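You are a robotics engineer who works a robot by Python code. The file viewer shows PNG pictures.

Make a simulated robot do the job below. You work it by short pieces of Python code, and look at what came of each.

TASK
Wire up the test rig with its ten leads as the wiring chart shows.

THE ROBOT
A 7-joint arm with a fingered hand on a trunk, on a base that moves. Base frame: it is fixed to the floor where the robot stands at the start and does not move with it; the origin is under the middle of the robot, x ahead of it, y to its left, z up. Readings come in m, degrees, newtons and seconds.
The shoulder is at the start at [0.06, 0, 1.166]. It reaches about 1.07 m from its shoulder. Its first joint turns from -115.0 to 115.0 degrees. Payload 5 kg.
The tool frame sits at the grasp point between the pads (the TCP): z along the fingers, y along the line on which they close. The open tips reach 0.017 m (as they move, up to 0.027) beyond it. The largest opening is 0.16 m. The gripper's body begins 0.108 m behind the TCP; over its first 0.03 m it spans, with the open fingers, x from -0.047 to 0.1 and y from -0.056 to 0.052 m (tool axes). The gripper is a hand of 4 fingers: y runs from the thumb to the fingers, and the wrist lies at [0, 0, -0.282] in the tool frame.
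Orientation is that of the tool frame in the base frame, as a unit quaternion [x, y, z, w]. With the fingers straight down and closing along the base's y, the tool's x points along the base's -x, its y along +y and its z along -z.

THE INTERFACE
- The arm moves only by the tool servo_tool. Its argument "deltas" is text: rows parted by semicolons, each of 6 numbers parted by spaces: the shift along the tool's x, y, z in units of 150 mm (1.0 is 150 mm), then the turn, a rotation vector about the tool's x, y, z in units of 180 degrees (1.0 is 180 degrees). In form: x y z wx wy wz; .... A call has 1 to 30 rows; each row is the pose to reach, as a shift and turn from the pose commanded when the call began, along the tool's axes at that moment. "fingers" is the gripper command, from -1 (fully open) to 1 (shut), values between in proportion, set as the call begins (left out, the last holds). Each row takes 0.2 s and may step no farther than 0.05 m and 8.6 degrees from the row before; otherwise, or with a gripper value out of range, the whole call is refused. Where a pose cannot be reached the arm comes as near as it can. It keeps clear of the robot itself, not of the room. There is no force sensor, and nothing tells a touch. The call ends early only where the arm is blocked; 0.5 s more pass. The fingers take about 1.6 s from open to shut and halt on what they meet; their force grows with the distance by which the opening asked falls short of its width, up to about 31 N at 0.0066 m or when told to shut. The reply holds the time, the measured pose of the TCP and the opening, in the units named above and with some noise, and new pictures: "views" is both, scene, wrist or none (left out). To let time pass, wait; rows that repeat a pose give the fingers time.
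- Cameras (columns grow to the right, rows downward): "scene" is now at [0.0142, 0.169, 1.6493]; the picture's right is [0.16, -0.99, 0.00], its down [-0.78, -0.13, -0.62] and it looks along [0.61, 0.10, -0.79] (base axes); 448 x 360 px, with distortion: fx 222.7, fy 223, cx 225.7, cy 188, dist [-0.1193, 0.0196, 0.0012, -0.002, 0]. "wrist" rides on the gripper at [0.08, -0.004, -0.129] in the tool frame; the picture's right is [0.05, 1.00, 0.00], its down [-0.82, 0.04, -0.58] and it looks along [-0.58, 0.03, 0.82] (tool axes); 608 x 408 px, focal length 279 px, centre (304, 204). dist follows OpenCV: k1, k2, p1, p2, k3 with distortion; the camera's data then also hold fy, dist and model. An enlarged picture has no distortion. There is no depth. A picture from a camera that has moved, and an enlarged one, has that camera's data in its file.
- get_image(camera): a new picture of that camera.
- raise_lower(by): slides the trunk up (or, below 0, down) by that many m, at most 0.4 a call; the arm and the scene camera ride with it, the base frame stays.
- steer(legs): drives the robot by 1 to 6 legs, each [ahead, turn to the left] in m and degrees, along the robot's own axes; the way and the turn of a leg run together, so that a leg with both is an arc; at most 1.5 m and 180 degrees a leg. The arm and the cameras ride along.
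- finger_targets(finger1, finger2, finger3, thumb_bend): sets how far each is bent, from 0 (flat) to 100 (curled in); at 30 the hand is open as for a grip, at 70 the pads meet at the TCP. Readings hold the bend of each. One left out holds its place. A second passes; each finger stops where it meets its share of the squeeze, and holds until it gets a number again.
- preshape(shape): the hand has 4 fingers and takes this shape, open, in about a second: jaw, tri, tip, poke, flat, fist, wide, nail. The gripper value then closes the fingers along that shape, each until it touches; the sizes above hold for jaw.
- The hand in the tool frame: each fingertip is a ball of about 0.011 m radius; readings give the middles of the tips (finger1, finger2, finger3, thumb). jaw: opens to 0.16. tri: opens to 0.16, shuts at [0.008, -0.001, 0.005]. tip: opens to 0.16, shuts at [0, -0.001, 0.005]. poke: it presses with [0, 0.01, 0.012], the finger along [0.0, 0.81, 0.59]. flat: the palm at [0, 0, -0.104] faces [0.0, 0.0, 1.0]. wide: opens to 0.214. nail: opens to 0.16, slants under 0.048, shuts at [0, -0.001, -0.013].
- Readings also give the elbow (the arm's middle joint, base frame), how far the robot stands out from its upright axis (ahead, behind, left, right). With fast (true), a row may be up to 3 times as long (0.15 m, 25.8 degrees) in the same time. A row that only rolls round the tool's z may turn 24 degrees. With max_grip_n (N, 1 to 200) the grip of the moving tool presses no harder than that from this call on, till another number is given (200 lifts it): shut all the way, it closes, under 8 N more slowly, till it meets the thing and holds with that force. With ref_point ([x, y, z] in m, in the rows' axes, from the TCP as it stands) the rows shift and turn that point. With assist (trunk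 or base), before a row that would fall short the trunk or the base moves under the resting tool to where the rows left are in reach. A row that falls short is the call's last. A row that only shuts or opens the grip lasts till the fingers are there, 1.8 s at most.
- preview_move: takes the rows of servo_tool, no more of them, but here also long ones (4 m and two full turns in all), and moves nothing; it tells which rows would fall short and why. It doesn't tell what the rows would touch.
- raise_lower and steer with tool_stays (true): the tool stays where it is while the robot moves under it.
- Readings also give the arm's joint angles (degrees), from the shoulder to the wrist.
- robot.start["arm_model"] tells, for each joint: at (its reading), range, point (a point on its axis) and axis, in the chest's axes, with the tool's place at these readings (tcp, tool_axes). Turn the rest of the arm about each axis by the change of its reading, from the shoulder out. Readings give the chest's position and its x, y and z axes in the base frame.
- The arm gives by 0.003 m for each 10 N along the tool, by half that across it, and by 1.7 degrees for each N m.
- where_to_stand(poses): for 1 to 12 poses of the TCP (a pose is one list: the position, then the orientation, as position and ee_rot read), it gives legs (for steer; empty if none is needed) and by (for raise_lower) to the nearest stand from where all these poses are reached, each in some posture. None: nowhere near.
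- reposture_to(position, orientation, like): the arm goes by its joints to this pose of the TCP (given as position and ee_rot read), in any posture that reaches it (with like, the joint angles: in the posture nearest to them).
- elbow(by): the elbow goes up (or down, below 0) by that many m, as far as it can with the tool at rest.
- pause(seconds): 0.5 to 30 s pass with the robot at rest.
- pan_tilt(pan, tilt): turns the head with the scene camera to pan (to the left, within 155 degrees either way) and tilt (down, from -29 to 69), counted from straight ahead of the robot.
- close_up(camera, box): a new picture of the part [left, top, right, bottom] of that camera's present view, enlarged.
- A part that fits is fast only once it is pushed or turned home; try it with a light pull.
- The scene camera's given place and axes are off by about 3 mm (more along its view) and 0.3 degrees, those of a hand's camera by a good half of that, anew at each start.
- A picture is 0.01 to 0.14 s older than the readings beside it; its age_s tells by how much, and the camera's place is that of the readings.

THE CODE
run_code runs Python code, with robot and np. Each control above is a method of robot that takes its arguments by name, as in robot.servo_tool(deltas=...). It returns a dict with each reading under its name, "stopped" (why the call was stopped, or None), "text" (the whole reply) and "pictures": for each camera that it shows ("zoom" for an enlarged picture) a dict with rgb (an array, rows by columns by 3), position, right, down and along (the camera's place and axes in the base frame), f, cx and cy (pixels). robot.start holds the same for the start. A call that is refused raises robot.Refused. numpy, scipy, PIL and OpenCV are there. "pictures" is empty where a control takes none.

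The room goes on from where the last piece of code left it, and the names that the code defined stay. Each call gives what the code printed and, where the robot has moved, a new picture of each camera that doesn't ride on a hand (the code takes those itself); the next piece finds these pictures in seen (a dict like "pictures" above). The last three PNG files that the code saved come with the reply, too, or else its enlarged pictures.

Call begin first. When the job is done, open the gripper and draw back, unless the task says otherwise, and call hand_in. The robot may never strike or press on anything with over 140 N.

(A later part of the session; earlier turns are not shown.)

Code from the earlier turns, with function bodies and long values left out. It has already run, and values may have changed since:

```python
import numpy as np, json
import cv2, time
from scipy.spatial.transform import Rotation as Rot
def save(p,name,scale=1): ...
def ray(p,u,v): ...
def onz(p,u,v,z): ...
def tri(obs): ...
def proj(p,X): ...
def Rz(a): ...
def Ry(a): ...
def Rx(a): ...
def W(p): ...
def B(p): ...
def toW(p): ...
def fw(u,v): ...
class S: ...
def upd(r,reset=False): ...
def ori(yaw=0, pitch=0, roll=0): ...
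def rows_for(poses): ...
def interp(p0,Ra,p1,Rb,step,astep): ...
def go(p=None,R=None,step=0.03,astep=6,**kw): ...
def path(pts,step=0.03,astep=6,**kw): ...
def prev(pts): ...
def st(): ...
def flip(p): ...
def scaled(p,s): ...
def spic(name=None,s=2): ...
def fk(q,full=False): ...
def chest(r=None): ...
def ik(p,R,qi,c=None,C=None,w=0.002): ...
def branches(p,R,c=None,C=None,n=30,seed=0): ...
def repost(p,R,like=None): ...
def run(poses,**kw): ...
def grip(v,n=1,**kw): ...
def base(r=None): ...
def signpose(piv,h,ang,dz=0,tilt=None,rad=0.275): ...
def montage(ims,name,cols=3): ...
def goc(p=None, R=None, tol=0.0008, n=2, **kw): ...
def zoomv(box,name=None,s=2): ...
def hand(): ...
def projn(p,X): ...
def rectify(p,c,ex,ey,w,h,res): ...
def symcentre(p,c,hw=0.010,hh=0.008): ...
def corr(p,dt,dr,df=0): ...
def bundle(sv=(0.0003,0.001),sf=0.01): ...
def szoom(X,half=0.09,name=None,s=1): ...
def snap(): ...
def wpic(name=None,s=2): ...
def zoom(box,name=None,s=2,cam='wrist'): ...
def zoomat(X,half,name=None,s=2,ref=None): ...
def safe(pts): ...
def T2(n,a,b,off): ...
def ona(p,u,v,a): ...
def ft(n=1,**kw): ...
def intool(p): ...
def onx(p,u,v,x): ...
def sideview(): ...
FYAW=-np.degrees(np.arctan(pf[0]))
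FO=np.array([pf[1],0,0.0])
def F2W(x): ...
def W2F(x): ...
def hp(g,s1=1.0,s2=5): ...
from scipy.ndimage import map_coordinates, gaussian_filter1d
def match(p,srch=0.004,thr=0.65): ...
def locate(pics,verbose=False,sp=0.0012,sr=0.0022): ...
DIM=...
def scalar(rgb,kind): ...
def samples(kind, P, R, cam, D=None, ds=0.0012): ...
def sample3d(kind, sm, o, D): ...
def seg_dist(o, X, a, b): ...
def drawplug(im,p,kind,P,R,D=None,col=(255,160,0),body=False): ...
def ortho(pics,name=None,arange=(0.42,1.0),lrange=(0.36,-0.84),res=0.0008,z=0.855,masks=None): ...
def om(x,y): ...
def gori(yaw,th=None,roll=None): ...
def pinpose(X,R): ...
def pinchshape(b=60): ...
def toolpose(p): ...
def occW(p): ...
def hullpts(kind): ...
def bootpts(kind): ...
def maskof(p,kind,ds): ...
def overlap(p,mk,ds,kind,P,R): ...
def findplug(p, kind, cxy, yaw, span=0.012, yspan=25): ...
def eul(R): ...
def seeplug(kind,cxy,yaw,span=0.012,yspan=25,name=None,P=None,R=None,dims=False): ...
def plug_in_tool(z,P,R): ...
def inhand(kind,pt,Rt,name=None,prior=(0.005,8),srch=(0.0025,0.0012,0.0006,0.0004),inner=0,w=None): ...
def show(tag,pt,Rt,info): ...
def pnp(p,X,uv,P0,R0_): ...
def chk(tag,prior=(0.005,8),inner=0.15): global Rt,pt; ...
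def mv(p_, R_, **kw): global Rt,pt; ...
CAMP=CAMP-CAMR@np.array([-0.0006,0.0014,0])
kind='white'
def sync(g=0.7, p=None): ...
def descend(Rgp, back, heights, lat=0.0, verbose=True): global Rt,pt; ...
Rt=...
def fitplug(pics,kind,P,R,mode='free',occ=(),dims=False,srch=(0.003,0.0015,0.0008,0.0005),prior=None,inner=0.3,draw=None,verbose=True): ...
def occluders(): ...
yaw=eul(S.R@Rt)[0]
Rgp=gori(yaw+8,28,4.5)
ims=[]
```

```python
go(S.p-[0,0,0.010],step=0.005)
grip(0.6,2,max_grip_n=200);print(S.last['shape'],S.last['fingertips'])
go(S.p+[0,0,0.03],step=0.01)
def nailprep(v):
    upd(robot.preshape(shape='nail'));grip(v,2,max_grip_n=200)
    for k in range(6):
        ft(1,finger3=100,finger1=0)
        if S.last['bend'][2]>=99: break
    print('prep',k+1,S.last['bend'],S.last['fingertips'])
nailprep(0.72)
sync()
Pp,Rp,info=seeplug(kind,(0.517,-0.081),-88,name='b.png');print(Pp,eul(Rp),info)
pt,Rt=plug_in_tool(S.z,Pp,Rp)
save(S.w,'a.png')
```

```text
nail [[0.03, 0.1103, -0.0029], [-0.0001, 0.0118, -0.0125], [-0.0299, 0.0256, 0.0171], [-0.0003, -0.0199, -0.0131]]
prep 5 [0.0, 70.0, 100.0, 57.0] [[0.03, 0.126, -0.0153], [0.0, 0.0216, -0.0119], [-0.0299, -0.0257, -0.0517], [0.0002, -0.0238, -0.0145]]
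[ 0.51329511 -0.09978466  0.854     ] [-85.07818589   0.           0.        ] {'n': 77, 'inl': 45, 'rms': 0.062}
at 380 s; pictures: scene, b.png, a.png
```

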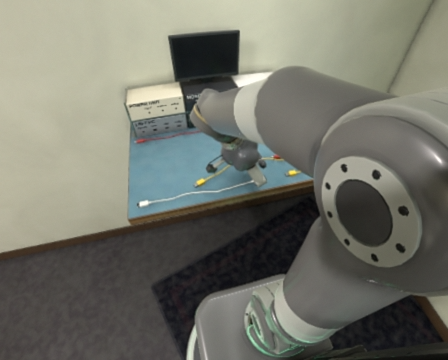

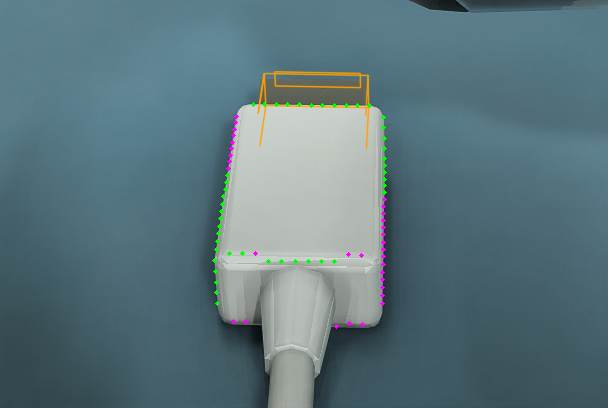

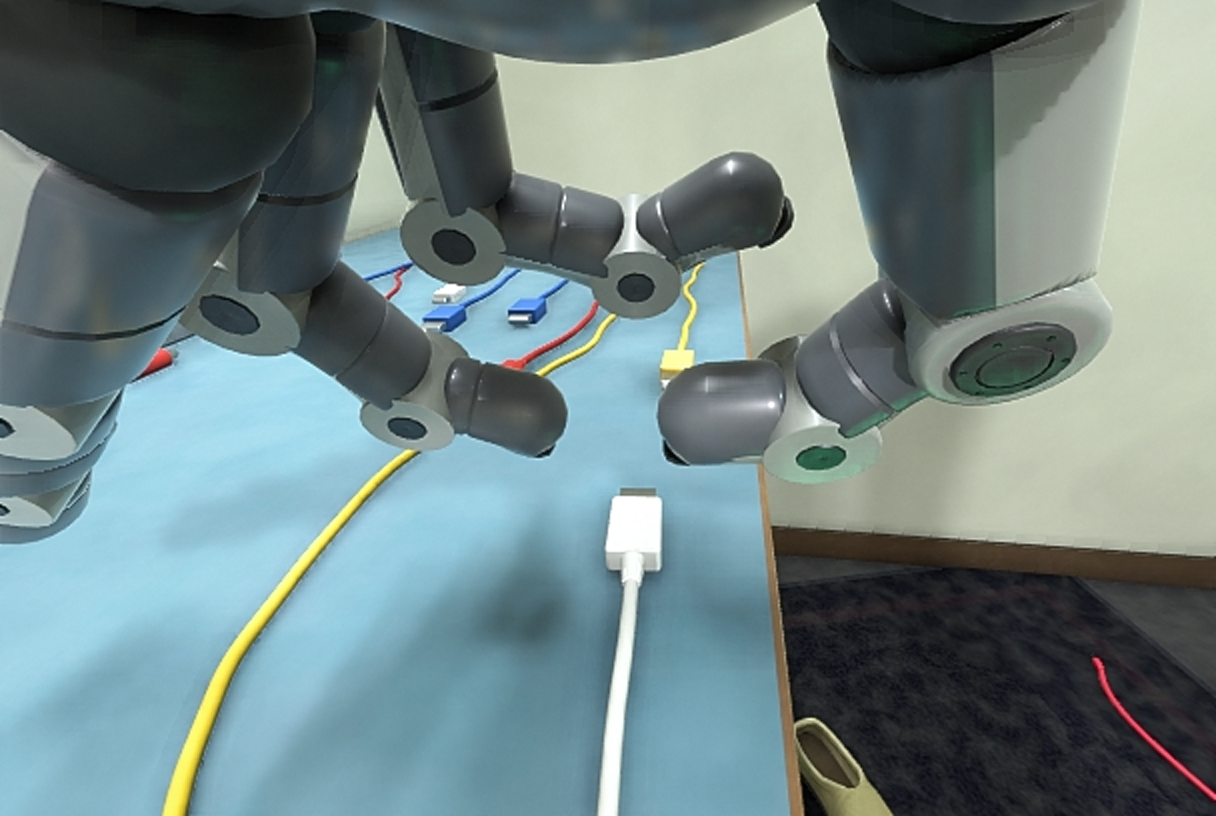

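```python
FO=FO+[0.0005,-0.0006,0.0013];ZTAB=0.8513
ims=[];chk('open',prior=(0.01,1),inner=0)
yaw=eul(S.R@Rt)[0];Rgp=gori(yaw,32,4)
PIN=np.array([0,S.last['fingertips'][1][1]-0.0161-0.001,-0.001])
descend(Rgp,0.007,(0.012,0.005,0.0015))
run([(S.p,S.R)],max_grip_n=10)
for k_ in range(2):
    ft(1,thumb_bend=85);print(S.last['bend'],S.last['fingertips'])
chk('shut')
go(S.p+[0,0,0.012],step=0.006);chk('lift');print(S.last['bend'],S.last['fingertips'])
upd(robot.pause(seconds=6));go(S.p+[0,0,0.002]);chk('wait');print(S.last['bend'],S.last['fingertips'])
montage(ims,'a.png',2);save(S.w,'b.png')
```

```text
open tool [-1.09 -8.16 40.9 ] ypr [-84.3  -1.1  -0.1] f [-26.2  24.6  48.8] th [-25.3 -20.8  47.4] {'n': 66, 'inl': 65, 'rms': 0.032} w 0.1382 [0.0, 70.0, 100.0, 57.0]
0.012 PIN in plug [-19.6   0.7  12.5] read err [-0.1  0.5 -0.2] 66 [0.0, 0.0216, -0.0119] [0.0002, -0.0238, -0.0145]
0.005 PIN in plug [-18.8  -0.5   6.3] read err [0.4 1.  0.6] 59 [0.0, 0.0216, -0.0119] [0.0002, -0.0238, -0.0145]
touch
[0.0, 70.0, 100.0, 85.0] [[0.03, 0.126, -0.0153], [0.0, 0.0216, -0.0119], [-0.0299, -0.0257, -0.0517], [0.0001, -0.0015, -0.0186]]
[0.0, 65.0, 100.0, 81.0] [[0.03, 0.126, -0.0153], [-0.0004, 0.0274, -0.0082], [-0.0299, -0.0257, -0.0517], [-0.0003, 0.0105, -0.0239]]
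shut tool [-8.46  7.24 22.94] ypr [-75.7  17.6   9.7] f [-26.4  24.3  12.4] th [-40.5   9.6  23.2] {'n': 57, 'inl': 50, 'rms': 0.047} w 0.1047 [0.0, 65.0, 100.0, 81.0]
lift tool [-6.93  2.22 24.74] ypr [-84.2   2.6   2. ] f [-24.7  24.   24.2] th [-36.2  11.6  40. ] {'n': 56, 'inl': 49, 'rms': 0.027} w 0.0994 [0.0, 67.0, 100.0, 87.0]
[0.0, 67.0, 100.0, 87.0] [[0.03, 0.126, -0.0153], [0.0002, 0.027, -0.0085], [-0.0299, -0.0257, -0.0517], [0.0004, 0.0152, -0.0284]]
wait tool [-6.72  2.2  26.35] ypr [-84.5  -1.7  -0. ] f [-23.9  20.1  29.8] th [-35.   11.7  47.1] {'n': 71, 'inl': 69, 'rms': 0.03} w 0.0987 [0.0, 68.0, 100.0, 87.0]
[0.0, 68.0, 100.0, 87.0] [[0.03, 0.126, -0.0153], [-0.0004, 0.0244, -0.0101], [-0.0299, -0.0257, -0.0517], [0.0002, 0.0173, -0.0311]]
at 393 s; pictures: scene, a.png, b.png
```

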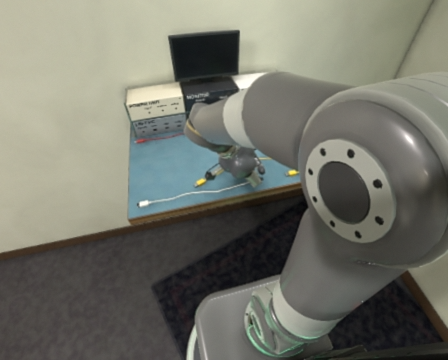

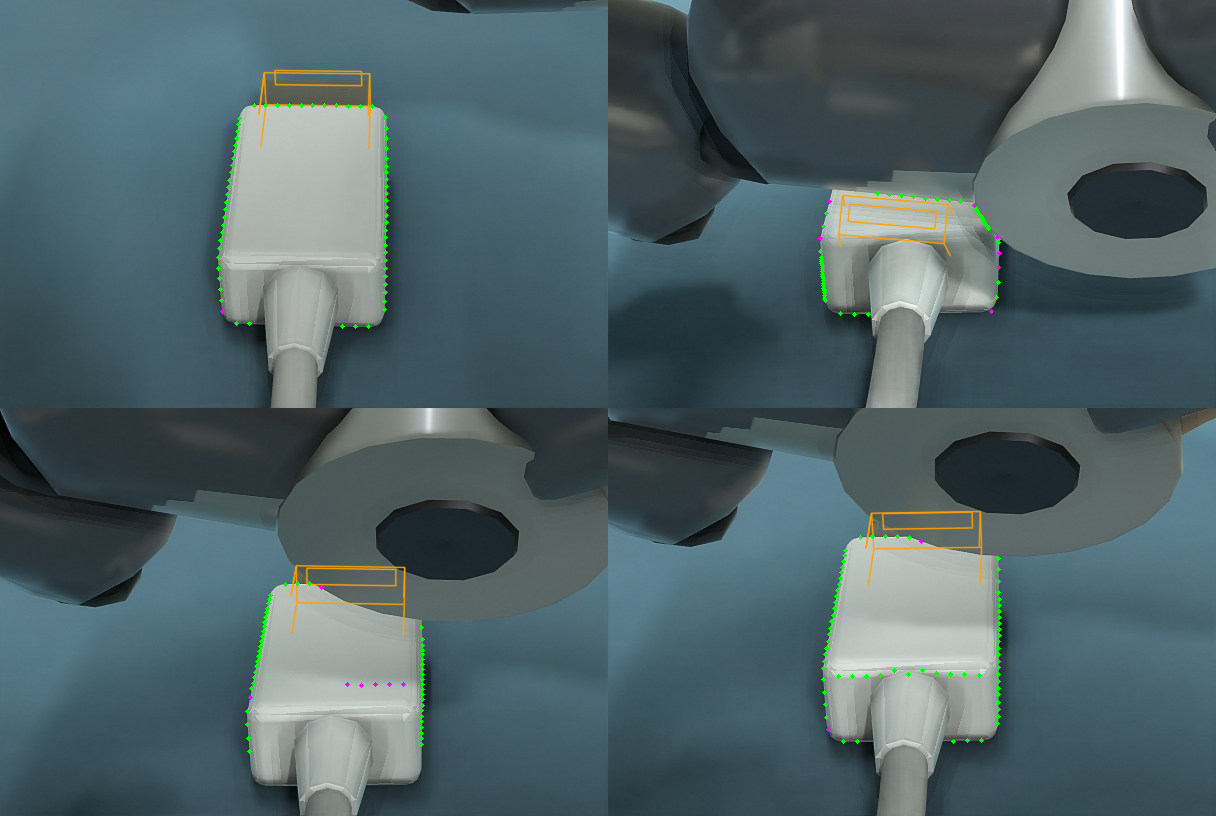

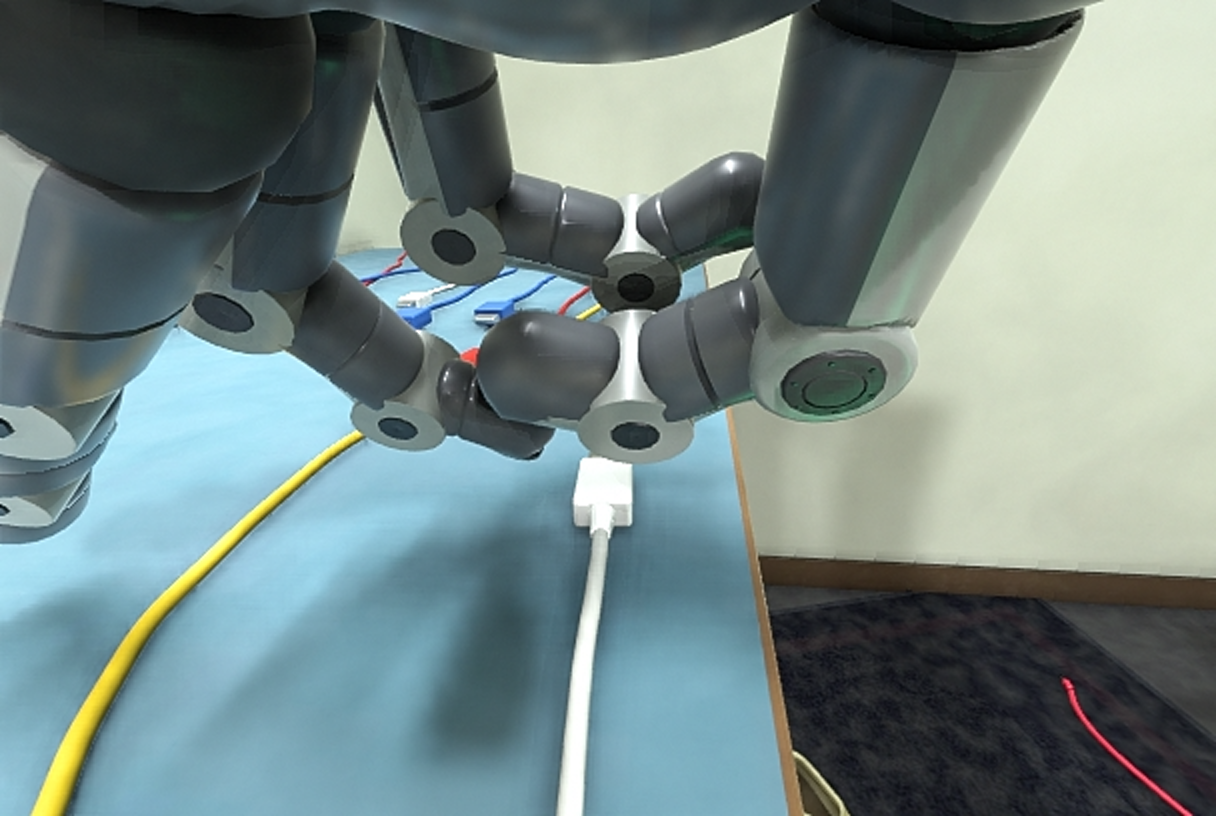

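```python
go(S.p+[0,0,0.02],step=0.01)
def descend(Rgp,back,heights,lat=0.0,verbose=True,tol=0.0006):
    global pt,Rt
    hs=list(heights)+[heights[-1]]*3
    for i,h in enumerate(hs):
        Pw=S.p+S.R@pt;Rw=Rz(eul(S.R@Rt)[0])
        want=np.array([-(DIM[kind]['L']-back),lat,h])
        mv(*pinpose(Pw+Rw@want,Rgp),step=0.008);robot.pause(seconds=0.5)
        pt,Rt,info=inhand(kind,pt,Rt,prior=(0.01,0.3))
        got=Rt.T@(PIN-pt)
        if verbose: print(h,'PIN in plug',(got*1000).round(1),'read err',((S.mp-S.p)*1000).round(1),info['inl'])
        if i>=len(heights)-1 and abs(got[2]-h)<tol and abs(got[1]-lat)<0.001 and abs(got[0]-want[0])<0.0012: return True
        if i>=len(heights) and got[2]-h>0.0008 and prevz-got[2]<0.0003: print('touch');return False
        prevz=got[2]
    return False
nailprep(0.72);sync()
Pp,Rp,info=seeplug(kind,(0.517,-0.085),-85);print(Pp,eul(Rp),info)
pt,Rt=plug_in_tool(S.z,Pp,Rp)
ims=[];chk('open',prior=(0.01,1),inner=0)
yaw=eul(S.R@Rt)[0];Rgp=gori(yaw,32,4)
PIN=np.array([0,S.last['fingertips'][1][1]-0.0161-0.001,-0.001])
descend(Rgp,0.007,(0.008,0.0012))
run([(S.p,S.R)],max_grip_n=10)
for k_ in range(1):
    ft(1,thumb_bend=79);print(S.last['bend'],S.last['fingertips'])
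chk('shut')
go(S.p+[0,0,0.012],step=0.006);chk('lift');print(S.last['bend'],S.last['fingertips'])
upd(robot.pause(seconds=6));go(S.p+[0,0,0.002]);chk('wait');print(S.last['bend'],S.last['fingertips'])
montage(ims,'a.png',2);save(S.w,'b.png')
```

```text
prep 5 [0.0, 70.0, 100.0, 55.0] [[0.0304, 0.1263, -0.016], [0.0002, 0.0212, -0.0125], [-0.0302, -0.0258, -0.0525], [0.0012, -0.0231, -0.0137]]
[ 0.51355826 -0.09542279  0.8553    ] [-83.89303708   0.           0.        ] {'n': 77, 'inl': 56, 'rms': 0.058}
open tool [ 3.83  1.85 42.33] ypr [-84.3  -1.2   0. ] f [-24.9  16.   50.2] th [-26.4 -28.3  47.7] {'n': 66, 'inl': 65, 'rms': 0.034} w 0.1382 [0.0, 70.0, 100.0, 55.0]
0.008 PIN in plug [-18.3  -0.4   8.8] read err [-0.4  0.7  0.2] 64
0.0012 PIN in plug [-18.    1.1   1.9] read err [ 1.1 -1.5  0.9] 66
0.0012 PIN in plug [-19.8  -0.4   0.9] read err [ 1.5  1.2 -0.8] 46
[0.0, 69.0, 100.0, 67.0] [[0.0301, 0.1293, -0.0189], [0.0001, 0.0223, -0.0113], [-0.0302, -0.0258, -0.0525], [-0.0005, -0.0098, -0.0117]]
shut tool [-14.86   4.66   8.17] ypr [-85.8  -0.1   1.1] f [-23.4  16.6   9.5] th [-22.3 -15.5   8.5] {'n': 13, 'inl': 13, 'rms': 0.035} w 0.1271 [0.0, 69.0, 100.0, 67.0]
lift tool [-13.67   8.61   7.01] ypr [-79.6   1.4  -4.9] f [-20.1  18.1   9.2] th [-24.2 -15.4   7.6] {'n': 21, 'inl': 16, 'rms': 0.032} w 0.1237 [0.0, 67.0, 100.0, 66.0]
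[0.0, 67.0, 100.0, 66.0] [[0.0301, 0.1293, -0.0189], [0.0008, 0.0262, -0.0102], [-0.0302, -0.0258, -0.0525], [0.0, -0.0073, -0.014]]
wait tool [-13.63   9.06   7.18] ypr [-82.9   0.4  -3.2] f [-20.8  15.7  10.7] th [-22.3 -16.1   7.6] {'n': 21, 'inl': 17, 'rms': 0.056} w 0.1238 [0.0, 67.0, 100.0, 67.0]
[0.0, 67.0, 100.0, 67.0] [[0.0301, 0.1293, -0.0189], [-0.0004, 0.0255, -0.0115], [-0.0302, -0.0258, -0.0525], [-0.0003, -0.0065, -0.0127]]
at 417 s; pictures: scene, a.png, b.png
```

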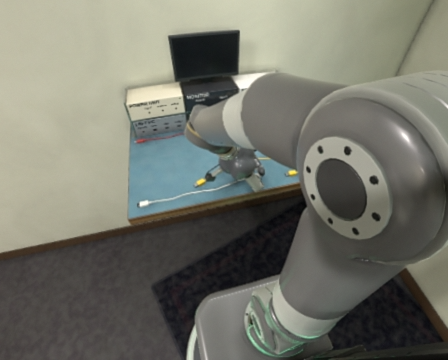

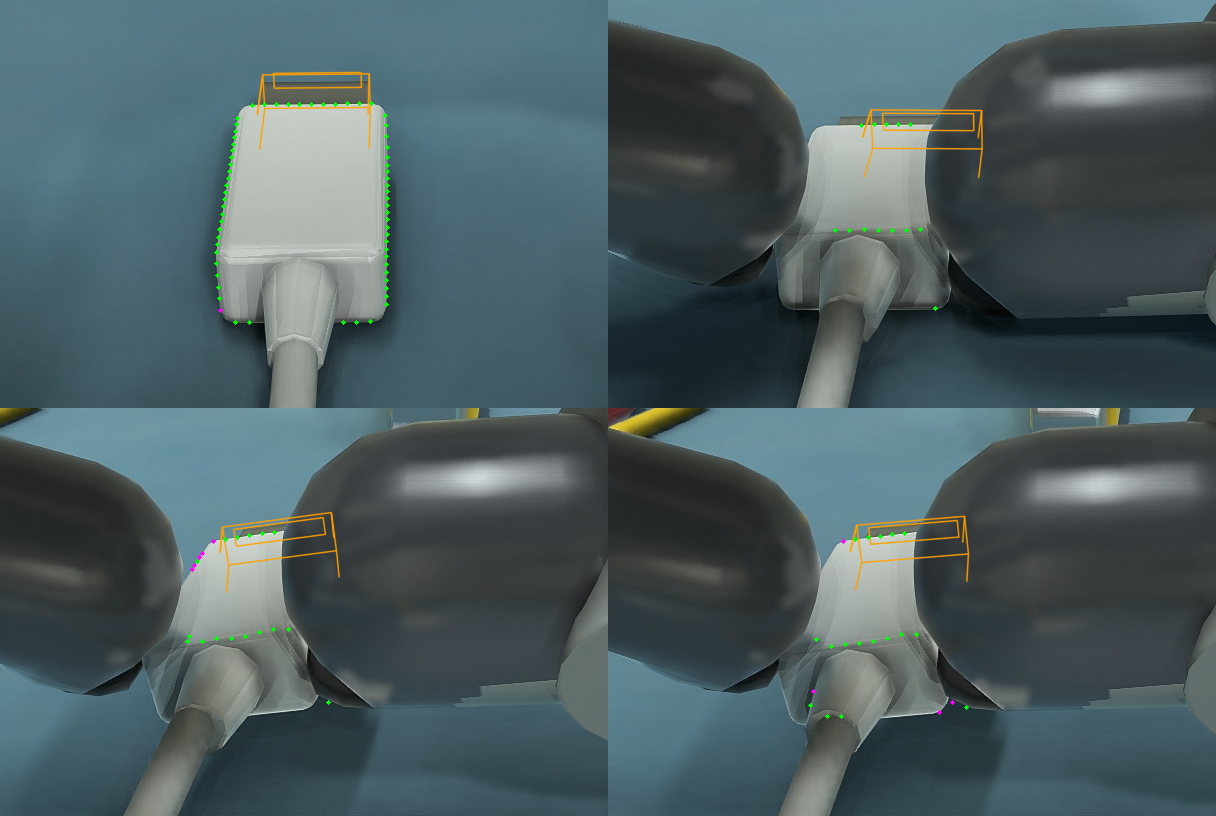

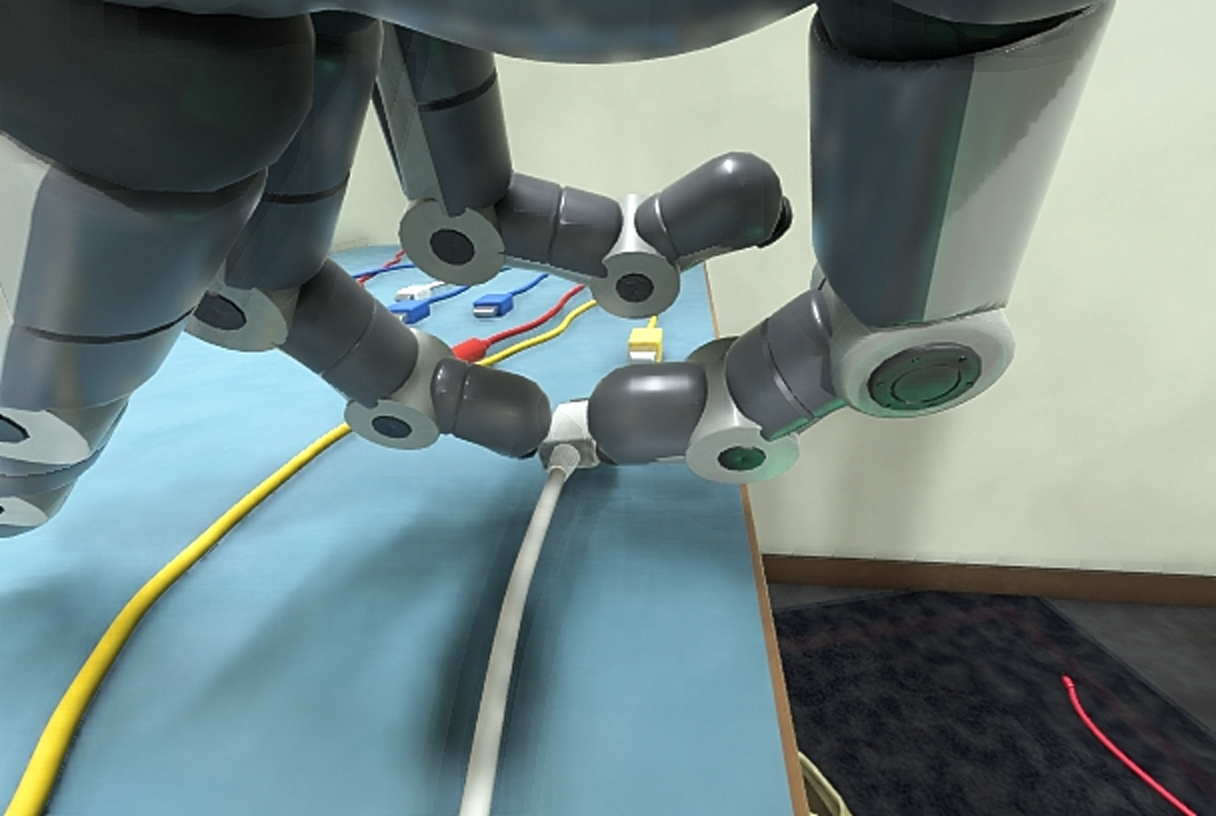

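```python
def scalar(rgb,kind):
    x=rgb.astype(np.float32);R_,G,B_=x[...,0],x[...,1],x[...,2]
    if kind=='blue': return np.clip((B_-G)/(B_+15),0,0.5)*250+0.3*np.clip(B_-G,0,80)
    if kind=='red': return np.clip((R_-G)/(R_+15),-0.0,0.6)*200
    if kind=='yel': return np.clip((G-B_)/(G+15),0,0.65)*200
    return R_-0.55*B_+0.15*R_+20
dr=[];p1,R1,info=fitplug([intool(S.z)],kind,pt,Rt,occ=occluders(),srch=(0.002,0.001,0.0005),inner=0.15,draw=dr,prior=(0.005,8));print(p1*1000,eul(S.R@R1),info)
save(scaled(S.z,2),'b.png')
go(S.p-[0,0,0.0125],step=0.005)
ft(1,thumb_bend=60);print(S.last['bend'],S.last['fingertips'])
i1=zoom([430,340,850,620],None,1)['rgb']
go(S.p+[0,0,0.04],step=0.01)
i2=zoom([430,340,850,620],None,1)['rgb']
montage([dr[0],i1,i2],'a.png',2)
```

```text
[-11.87805897  10.22588062   4.82481502] [-84.34896075  -0.25630336  -4.87487295] {'n': 16, 'inl': 15, 'rms': 0.036}
[0.0, 68.0, 100.0, 61.0] [[0.0301, 0.1293, -0.0189], [-0.0004, 0.0255, -0.0115], [-0.0302, -0.0258, -0.0525], [-0.0003, -0.0205, -0.0107]]
at 421 s; pictures: scene, b.png, a.png
```

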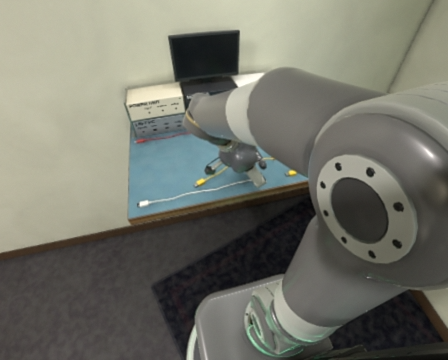

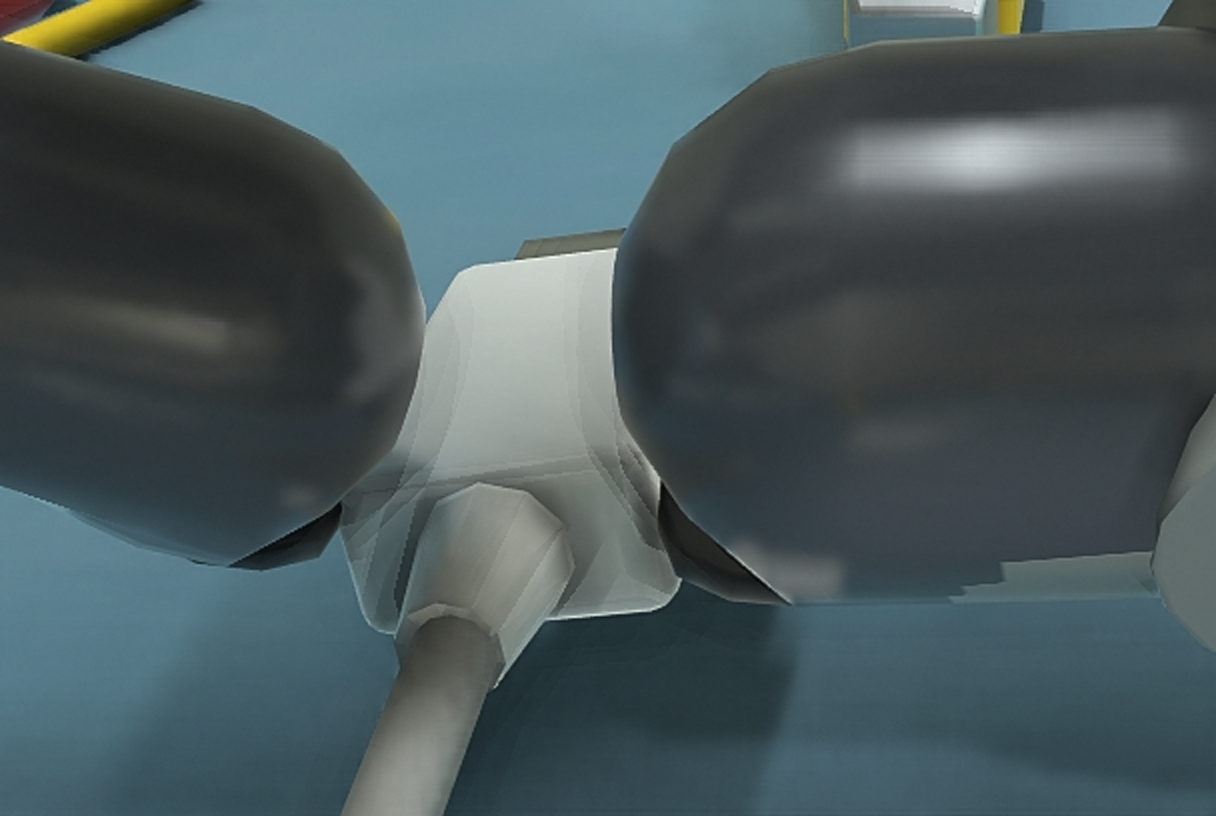

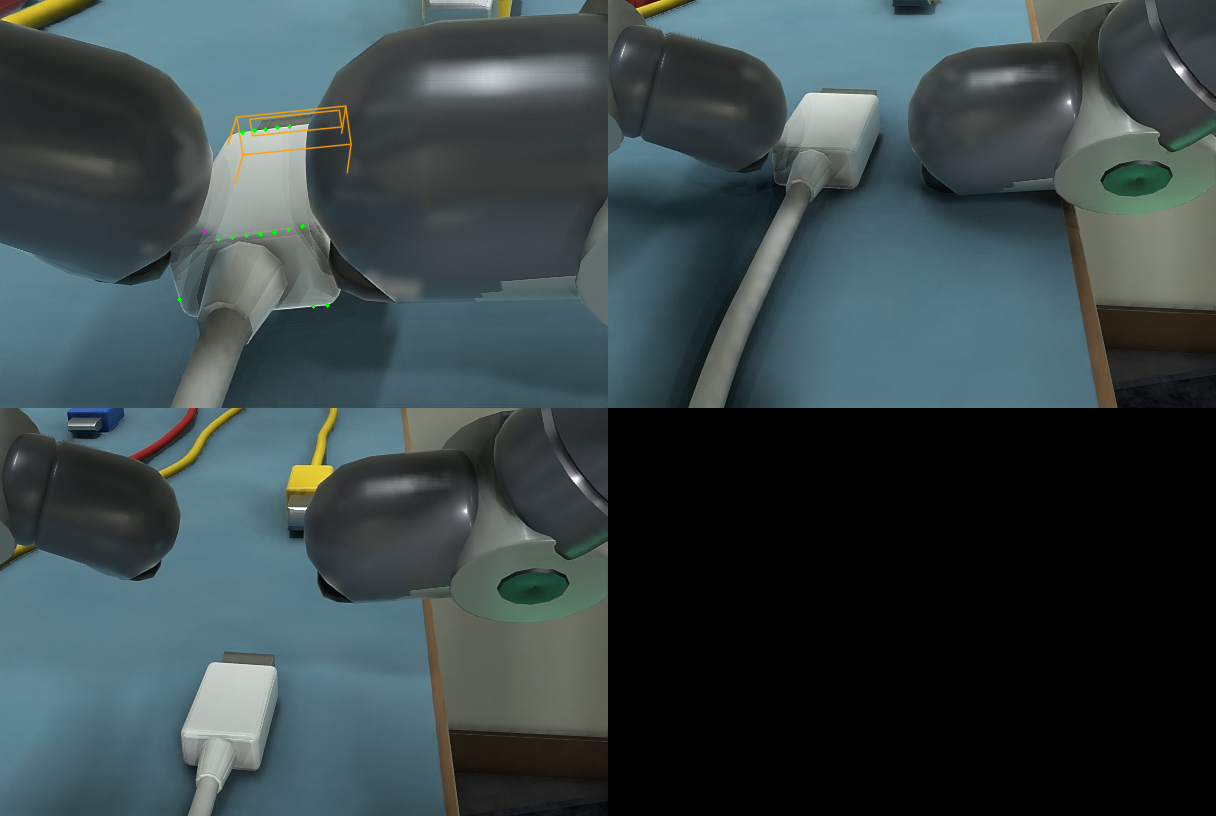

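```python
go(S.p+[0,0,0.08]);run([(S.p,S.R)],max_grip_n=200)
for k in range(4):
    ft(1,finger2=65,thumb_bend=0)
    if S.last['bend'][3]<3:break
print(S.last['bend'],S.last['fingertips'])
HOOK=np.array(S.last['fingertips'][1]);HOOK[0]=0
def hookpose(X,R): return (np.array(X,float)-R@HOOK,R)
Rh=gori(FYAW,40,3)
pts=[([0.62,0.0,1.0],gori(-30,35,3)),hookpose([0.79,0.05,0.90],Rh)]
if safe(pts): path(pts)
sync(0.9);st()
w=wpic('a.png');dt,dr_,n=locate([w],True);w=corr(w,dt,dr_)
ortho([w],'b.png',arange=(0.70,0.88),lrange=(0.33,-0.25),res=0.0005,z=ZTAB+0.002);
print(w['position']-S.R@CAMP-S.p)
```

```text
[0.0, 65.0, 100.0, 31.0] [[0.03, 0.1248, -0.0148], [0.0002, 0.0201, 0.0061], [-0.0302, -0.0258, -0.0525], [0.0004, -0.1159, -0.0105]]
t 431.5 p [0.7855 0.0306 0.9073] err mm [-0.8 -0.6  0.7] rot err [ 0.06 -0.02  0.03] w 0.2294 q [-0.8, 12.6, 1.1, 106.8, -2.7, 23.7, -95.8] trunk [-0.515, 0.475]
locate n 31 rms 0.44 [ 0.9  -0.35 -1.69] [ 0.07 -0.08 -0.01]
[-0.00070441  0.00011309  0.00074276]
at 431 s; pictures: scene, a.png, b.png
```

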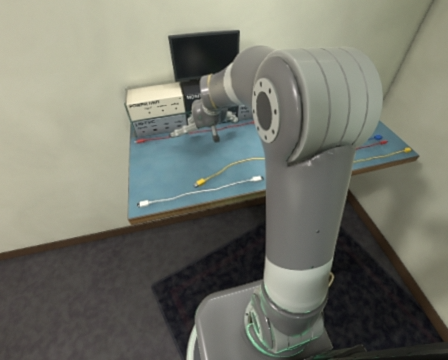

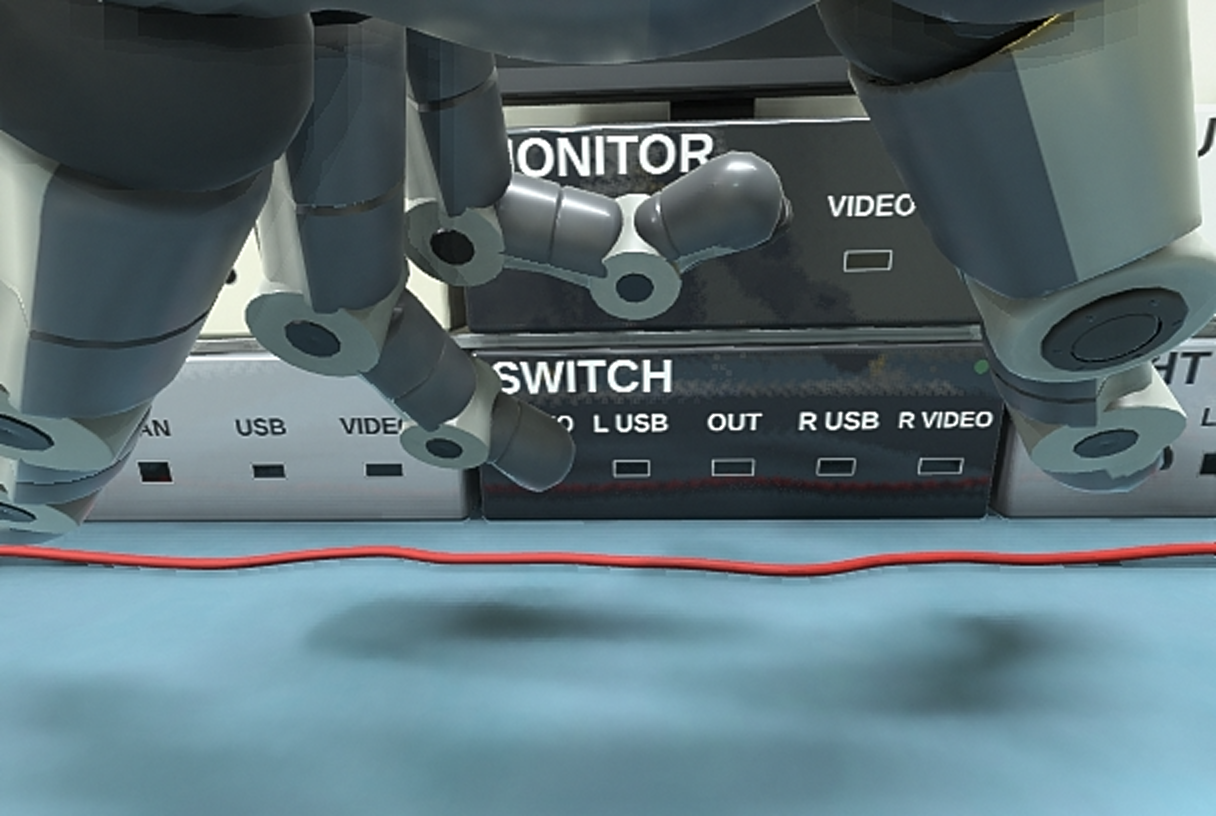

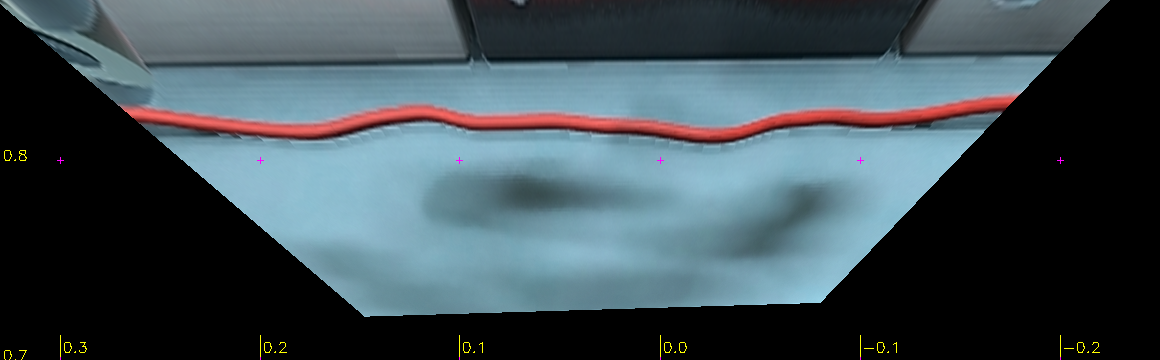

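```python
Rh=gori(FYAW,37,2)
path([hookpose([0.831,-0.015,0.885],Rh),hookpose([0.831,-0.015,ZTAB+0.016],Rh)],step=0.01);st()
for dz in (0.0135,0.012):
    go(*hookpose([0.831,-0.015,ZTAB+dz],Rh));robot.pause(seconds=0.5);w=wpic();dt,dr_,n=locate([w]);t_,R_=toolpose(corr(w,dt,dr_));print(dz,(t_+R_@HOOK).round(4),S.last['fingertips'])
i1=zoom([330,330,906,700],None,1)['rgb']
go(S.p-[0.05,0,0],step=0.008);st()
i2=zoom([330,330,906,700],None,1)['rgb']
montage([i1,i2],'a.png',2)
```

```text
t 434.2 p [ 0.8286 -0.0354  0.8693] err mm [ 1.1 -0.2 -2.2] rot err [-0.03  0.38  0.43] w 0.2294 q [8.8, 21.9, 4.5, 97.9, 0.9, 27.9, -108.4] trunk [-0.515, 0.475]
0.0135 [ 0.8313 -0.0153  0.8641] [[0.03, 0.1248, -0.0148], [0.0002, 0.0201, 0.0061], [-0.0302, -0.0258, -0.0525], [-0.0002, -0.1168, -0.0114]]
0.012 [ 0.8315 -0.0156  0.864 ] [[0.03, 0.1248, -0.0148], [0.0001, 0.0209, 0.0066], [-0.0302, -0.0258, -0.0525], [-0.0002, -0.1168, -0.0114]]
t 437.9 p [ 0.7795 -0.0372  0.8655] err mm [ 2.  -1.9 -2. ] rot err [-0.08  0.06  0.18] w 0.2295 q [11.6, 15.6, 6.8, 107.8, 4.0, 23.6, -109.7] trunk [-0.515, 0.475]
at 438 s; pictures: scene, a.png
```

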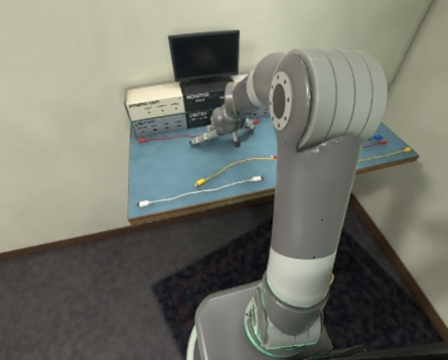

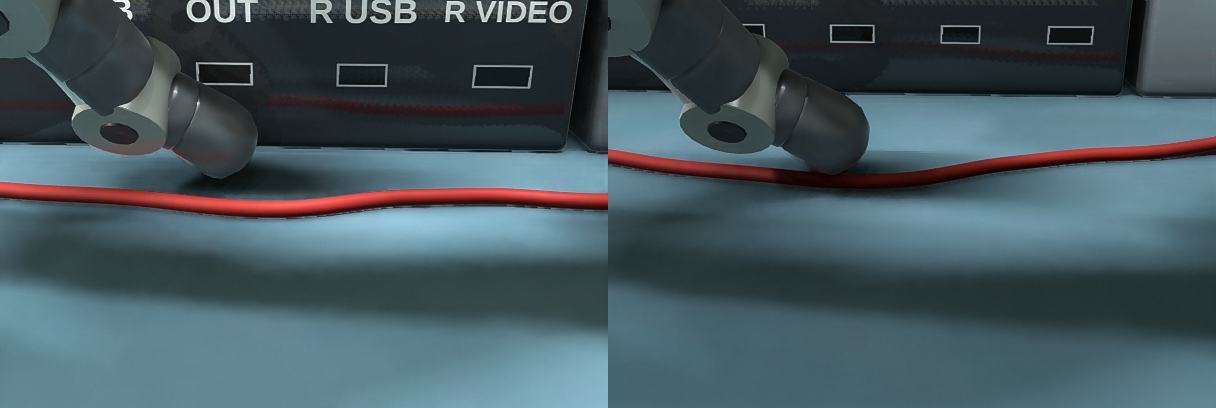

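```python
go(S.p-[0.135,0,0],step=0.012);st()
go(S.p+[0.01,0,0.05],step=0.015)
def overview(l=0.0,a=0.55,z=1.15,yaw=0,name='a.png',**kw):
    pts=[(np.array([a,l,z]),gori(yaw,12,0))]
    if safe(pts): path(pts)
    sync(0.8);w=wpic();dt,dr_,n=locate([w]);w=corr(w,dt,dr_);S.ov=w
    ortho([w],name,z=ZTAB+0.005,**kw);return w
overview(0.0,lrange=(0.36,-0.5));st()
```

```text
t 440.9 p [ 0.6459 -0.0348  0.8706] err mm [3.3 0.5 3.1] rot err [ 0.2  -0.32  0.09] w 0.2294 q [17.9, -2.8, 10.0, 130.1, 19.8, 20.1, -124.0] trunk [-0.515, 0.475]
t 444.4 p [ 0.5519 -0.0036  1.1478] err mm [ 0.6 -1.1 -0.6] rot err [-0.02 -0.    0.03] w 0.2297 q [17.6, -6.5, 14.5, 83.9, -33.2, 109.9, -127.8] trunk [-0.515, 0.475]
at 444 s; pictures: scene, a.png
```

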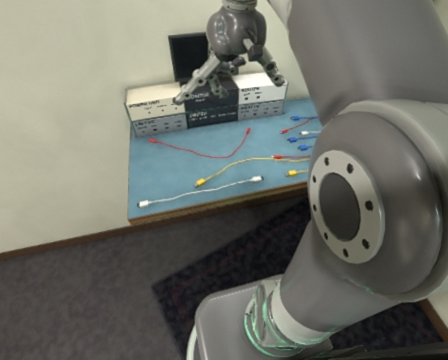

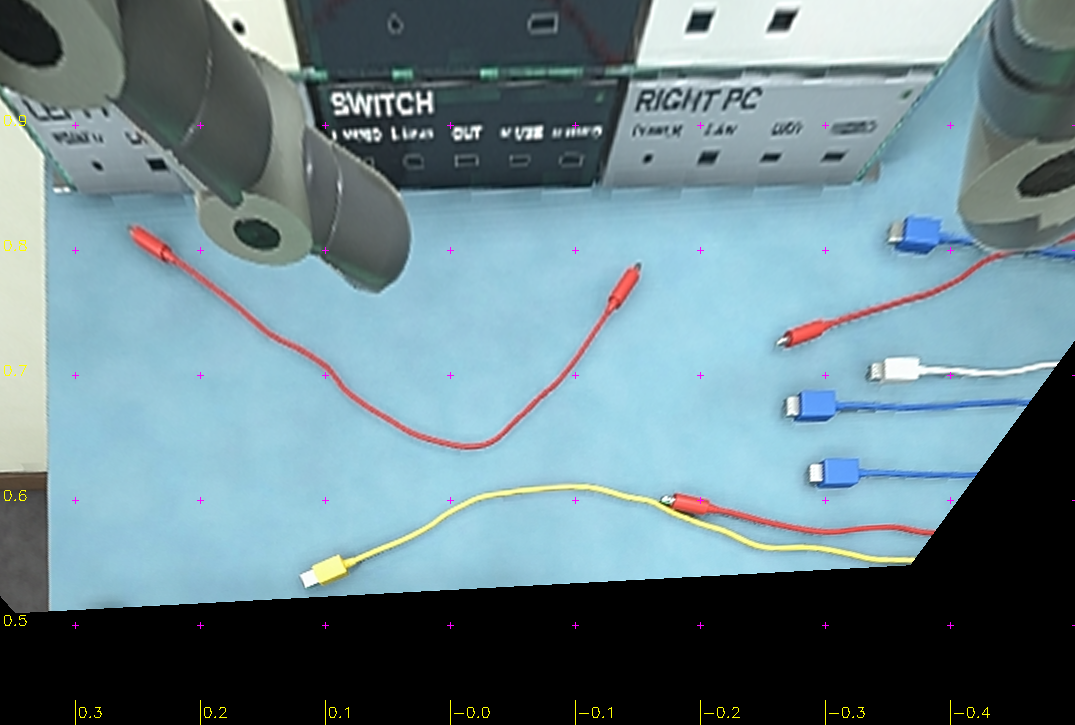

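```python
def rake(p0,p1,yaw=0,z=0.0128,th=37,roll=2,step=0.012):
    R=gori(yaw,th,roll)
    pts=[hookpose([p0[0],p0[1],0.92],R),hookpose([p0[0],p0[1],ZTAB+0.025],R)]
    if not safe(pts+[hookpose([p1[0],p1[1],ZTAB+z],R)]): return
    path(pts);sync(0.8)
    go(*hookpose([p0[0],p0[1],ZTAB+z],R),step=0.006)
    go(*hookpose([p1[0],p1[1],ZTAB+z],R),step=step);st()
    d=np.array(p0)-np.array(p1);d=d/np.linalg.norm(d)*0.006
    go(S.p+[d[0],d[1],0.05],step=0.015)
rake((0.765,0.155),(0.61,0.18))
overview(0.05,lrange=(0.36,-0.4));
```

```text
t 451.6 p [0.6076 0.1597 0.8692] err mm [ 1.3 -0.1  0.9] rot err [ 0.25 -0.48 -0.02] w 0.2297 q [-3.3, -3.8, 21.3, 131.3, -42.2, 24.0, -39.4] trunk [-0.515, 0.475]
locate: too few 0
at 455 s; pictures: scene, a.png
```

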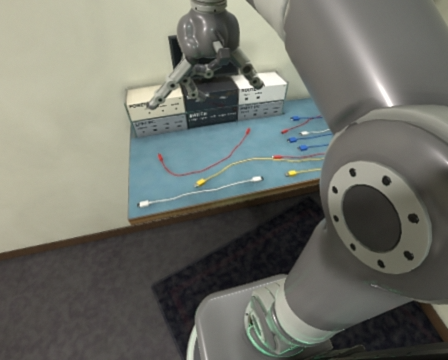

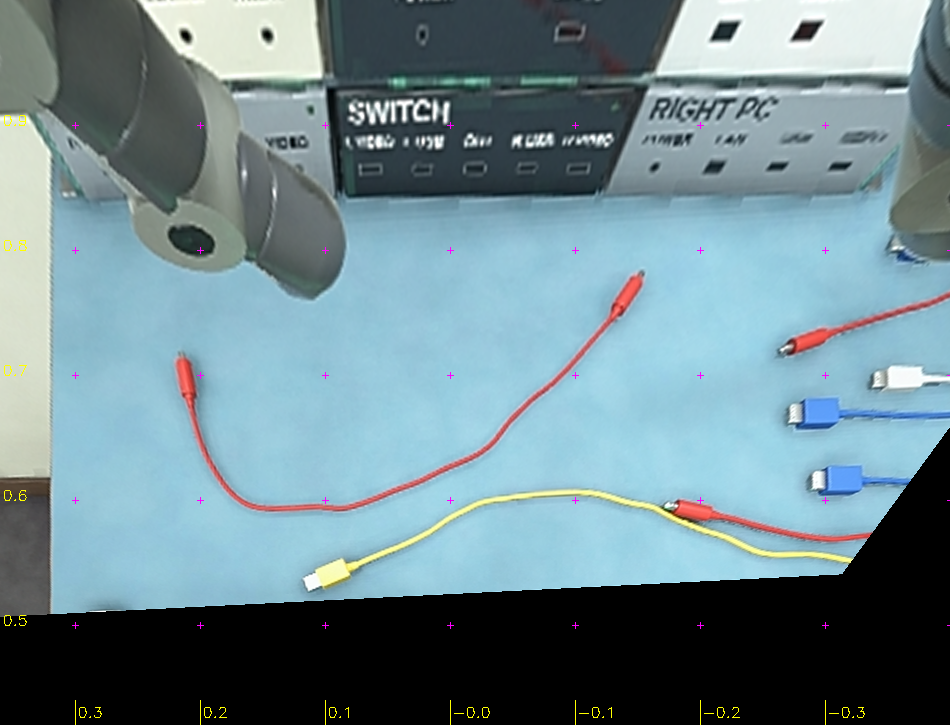

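```python
GP=dict(red=dict(v=0.75,th=29,roll=4.5,h=-0.0012,back=0.007,off=0.0140),
        white=dict(v=0.72,th=29,roll=4.2,h=0.0010,back=0.008,off=0.0161),
        blue=dict(v=0.68,th=31,roll=4.5,h=0.0016,back=0.008,off=0.0181),
        yel=dict(v=0.73,th=33,roll=4.5,h=0.002,back=0.007,off=0.0152))
def settle(): upd(robot.pause(seconds=0.5))
def overview(l=0.0,a=0.55,z=1.15,yaw=0,name='a.png',**kw):
    pts=[(np.array([a,l,z]),gori(yaw,12,0))]
    if safe(pts): path(pts)
    settle();sync(0.8);w=wpic();dt,dr_,n=locate([w]);w=corr(w,dt,dr_);S.ov=w
    ortho([w],name,z=ZTAB+0.005,**kw);return w
def hover(k,cxy,yaw,prep=True,via=(),span=0.012,yspan=25,hz=0.04):
    global kind,pt,Rt,PIN
    kind=k;g=GP[k]
    if prep: nailprep(g['v'])
    PIN=np.array([0,S.last['fingertips'][1][1]-g['off']-0.0012,-0.001])
    R=gori(yaw,g['th'],g['roll']);X=np.array([cxy[0],cxy[1],ZTAB+hz])-Rz(yaw)@[0.008,0,0]
    pts=list(via)+[pinpose(X+[0,0,0.05],R),pinpose(X,R)]
    if not safe(pts): return False
    path(pts);settle();sync(0.8)
    Pp,Rp,info=seeplug(kind,cxy,yaw,span,yspan)
    pt,Rt=plug_in_tool(S.z,Pp,Rp)
    pt,Rt,info=inhand(kind,pt,Rt,prior=(0.004,1.0),inner=0)
    print('plug at',(S.p+S.R@pt).round(4),'ypr',eul(S.R@Rt).round(1),info,'q',S.last['joint angles'])
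    return True
def chk(tag,prior=(0.005,8),inner=0.15,srch=(0.0025,0.0012,0.0006,0.0004)):
    global pt,Rt
    pt,Rt,info=inhand(kind,pt,Rt,prior=prior,inner=inner,srch=srch)
    f=np.array(S.last['fingertips'])
    print(tag,'tool',(pt*1000).round(1),'ypr',eul(S.R@Rt).round(1),'f',(Rt.T@(f[1]-pt)*1000).round(1),'th',(Rt.T@(f[3]-pt)*1000).round(1),info);ims.append(S.dr)
hover('red',(0.705,0.213),7)
save(S.w,'a.png');save(S.dr,'b.png')
```

```text
prep 5 [0.0, 71.0, 100.0, 56.0] [[0.0297, 0.1256, -0.0157], [-0.0007, 0.0199, -0.0119], [-0.0299, -0.0253, -0.053], [0.0, -0.0227, -0.0137]]
plug at [0.7155 0.2178 0.8554] ypr [10.8 -0.   0. ] {'n': 63, 'inl': 63, 'rms': 0.049} q [-12.6, 10.8, 8.9, 107.4, -18.5, 38.4, -78.9]
at 469 s; pictures: scene, a.png, b.png
```

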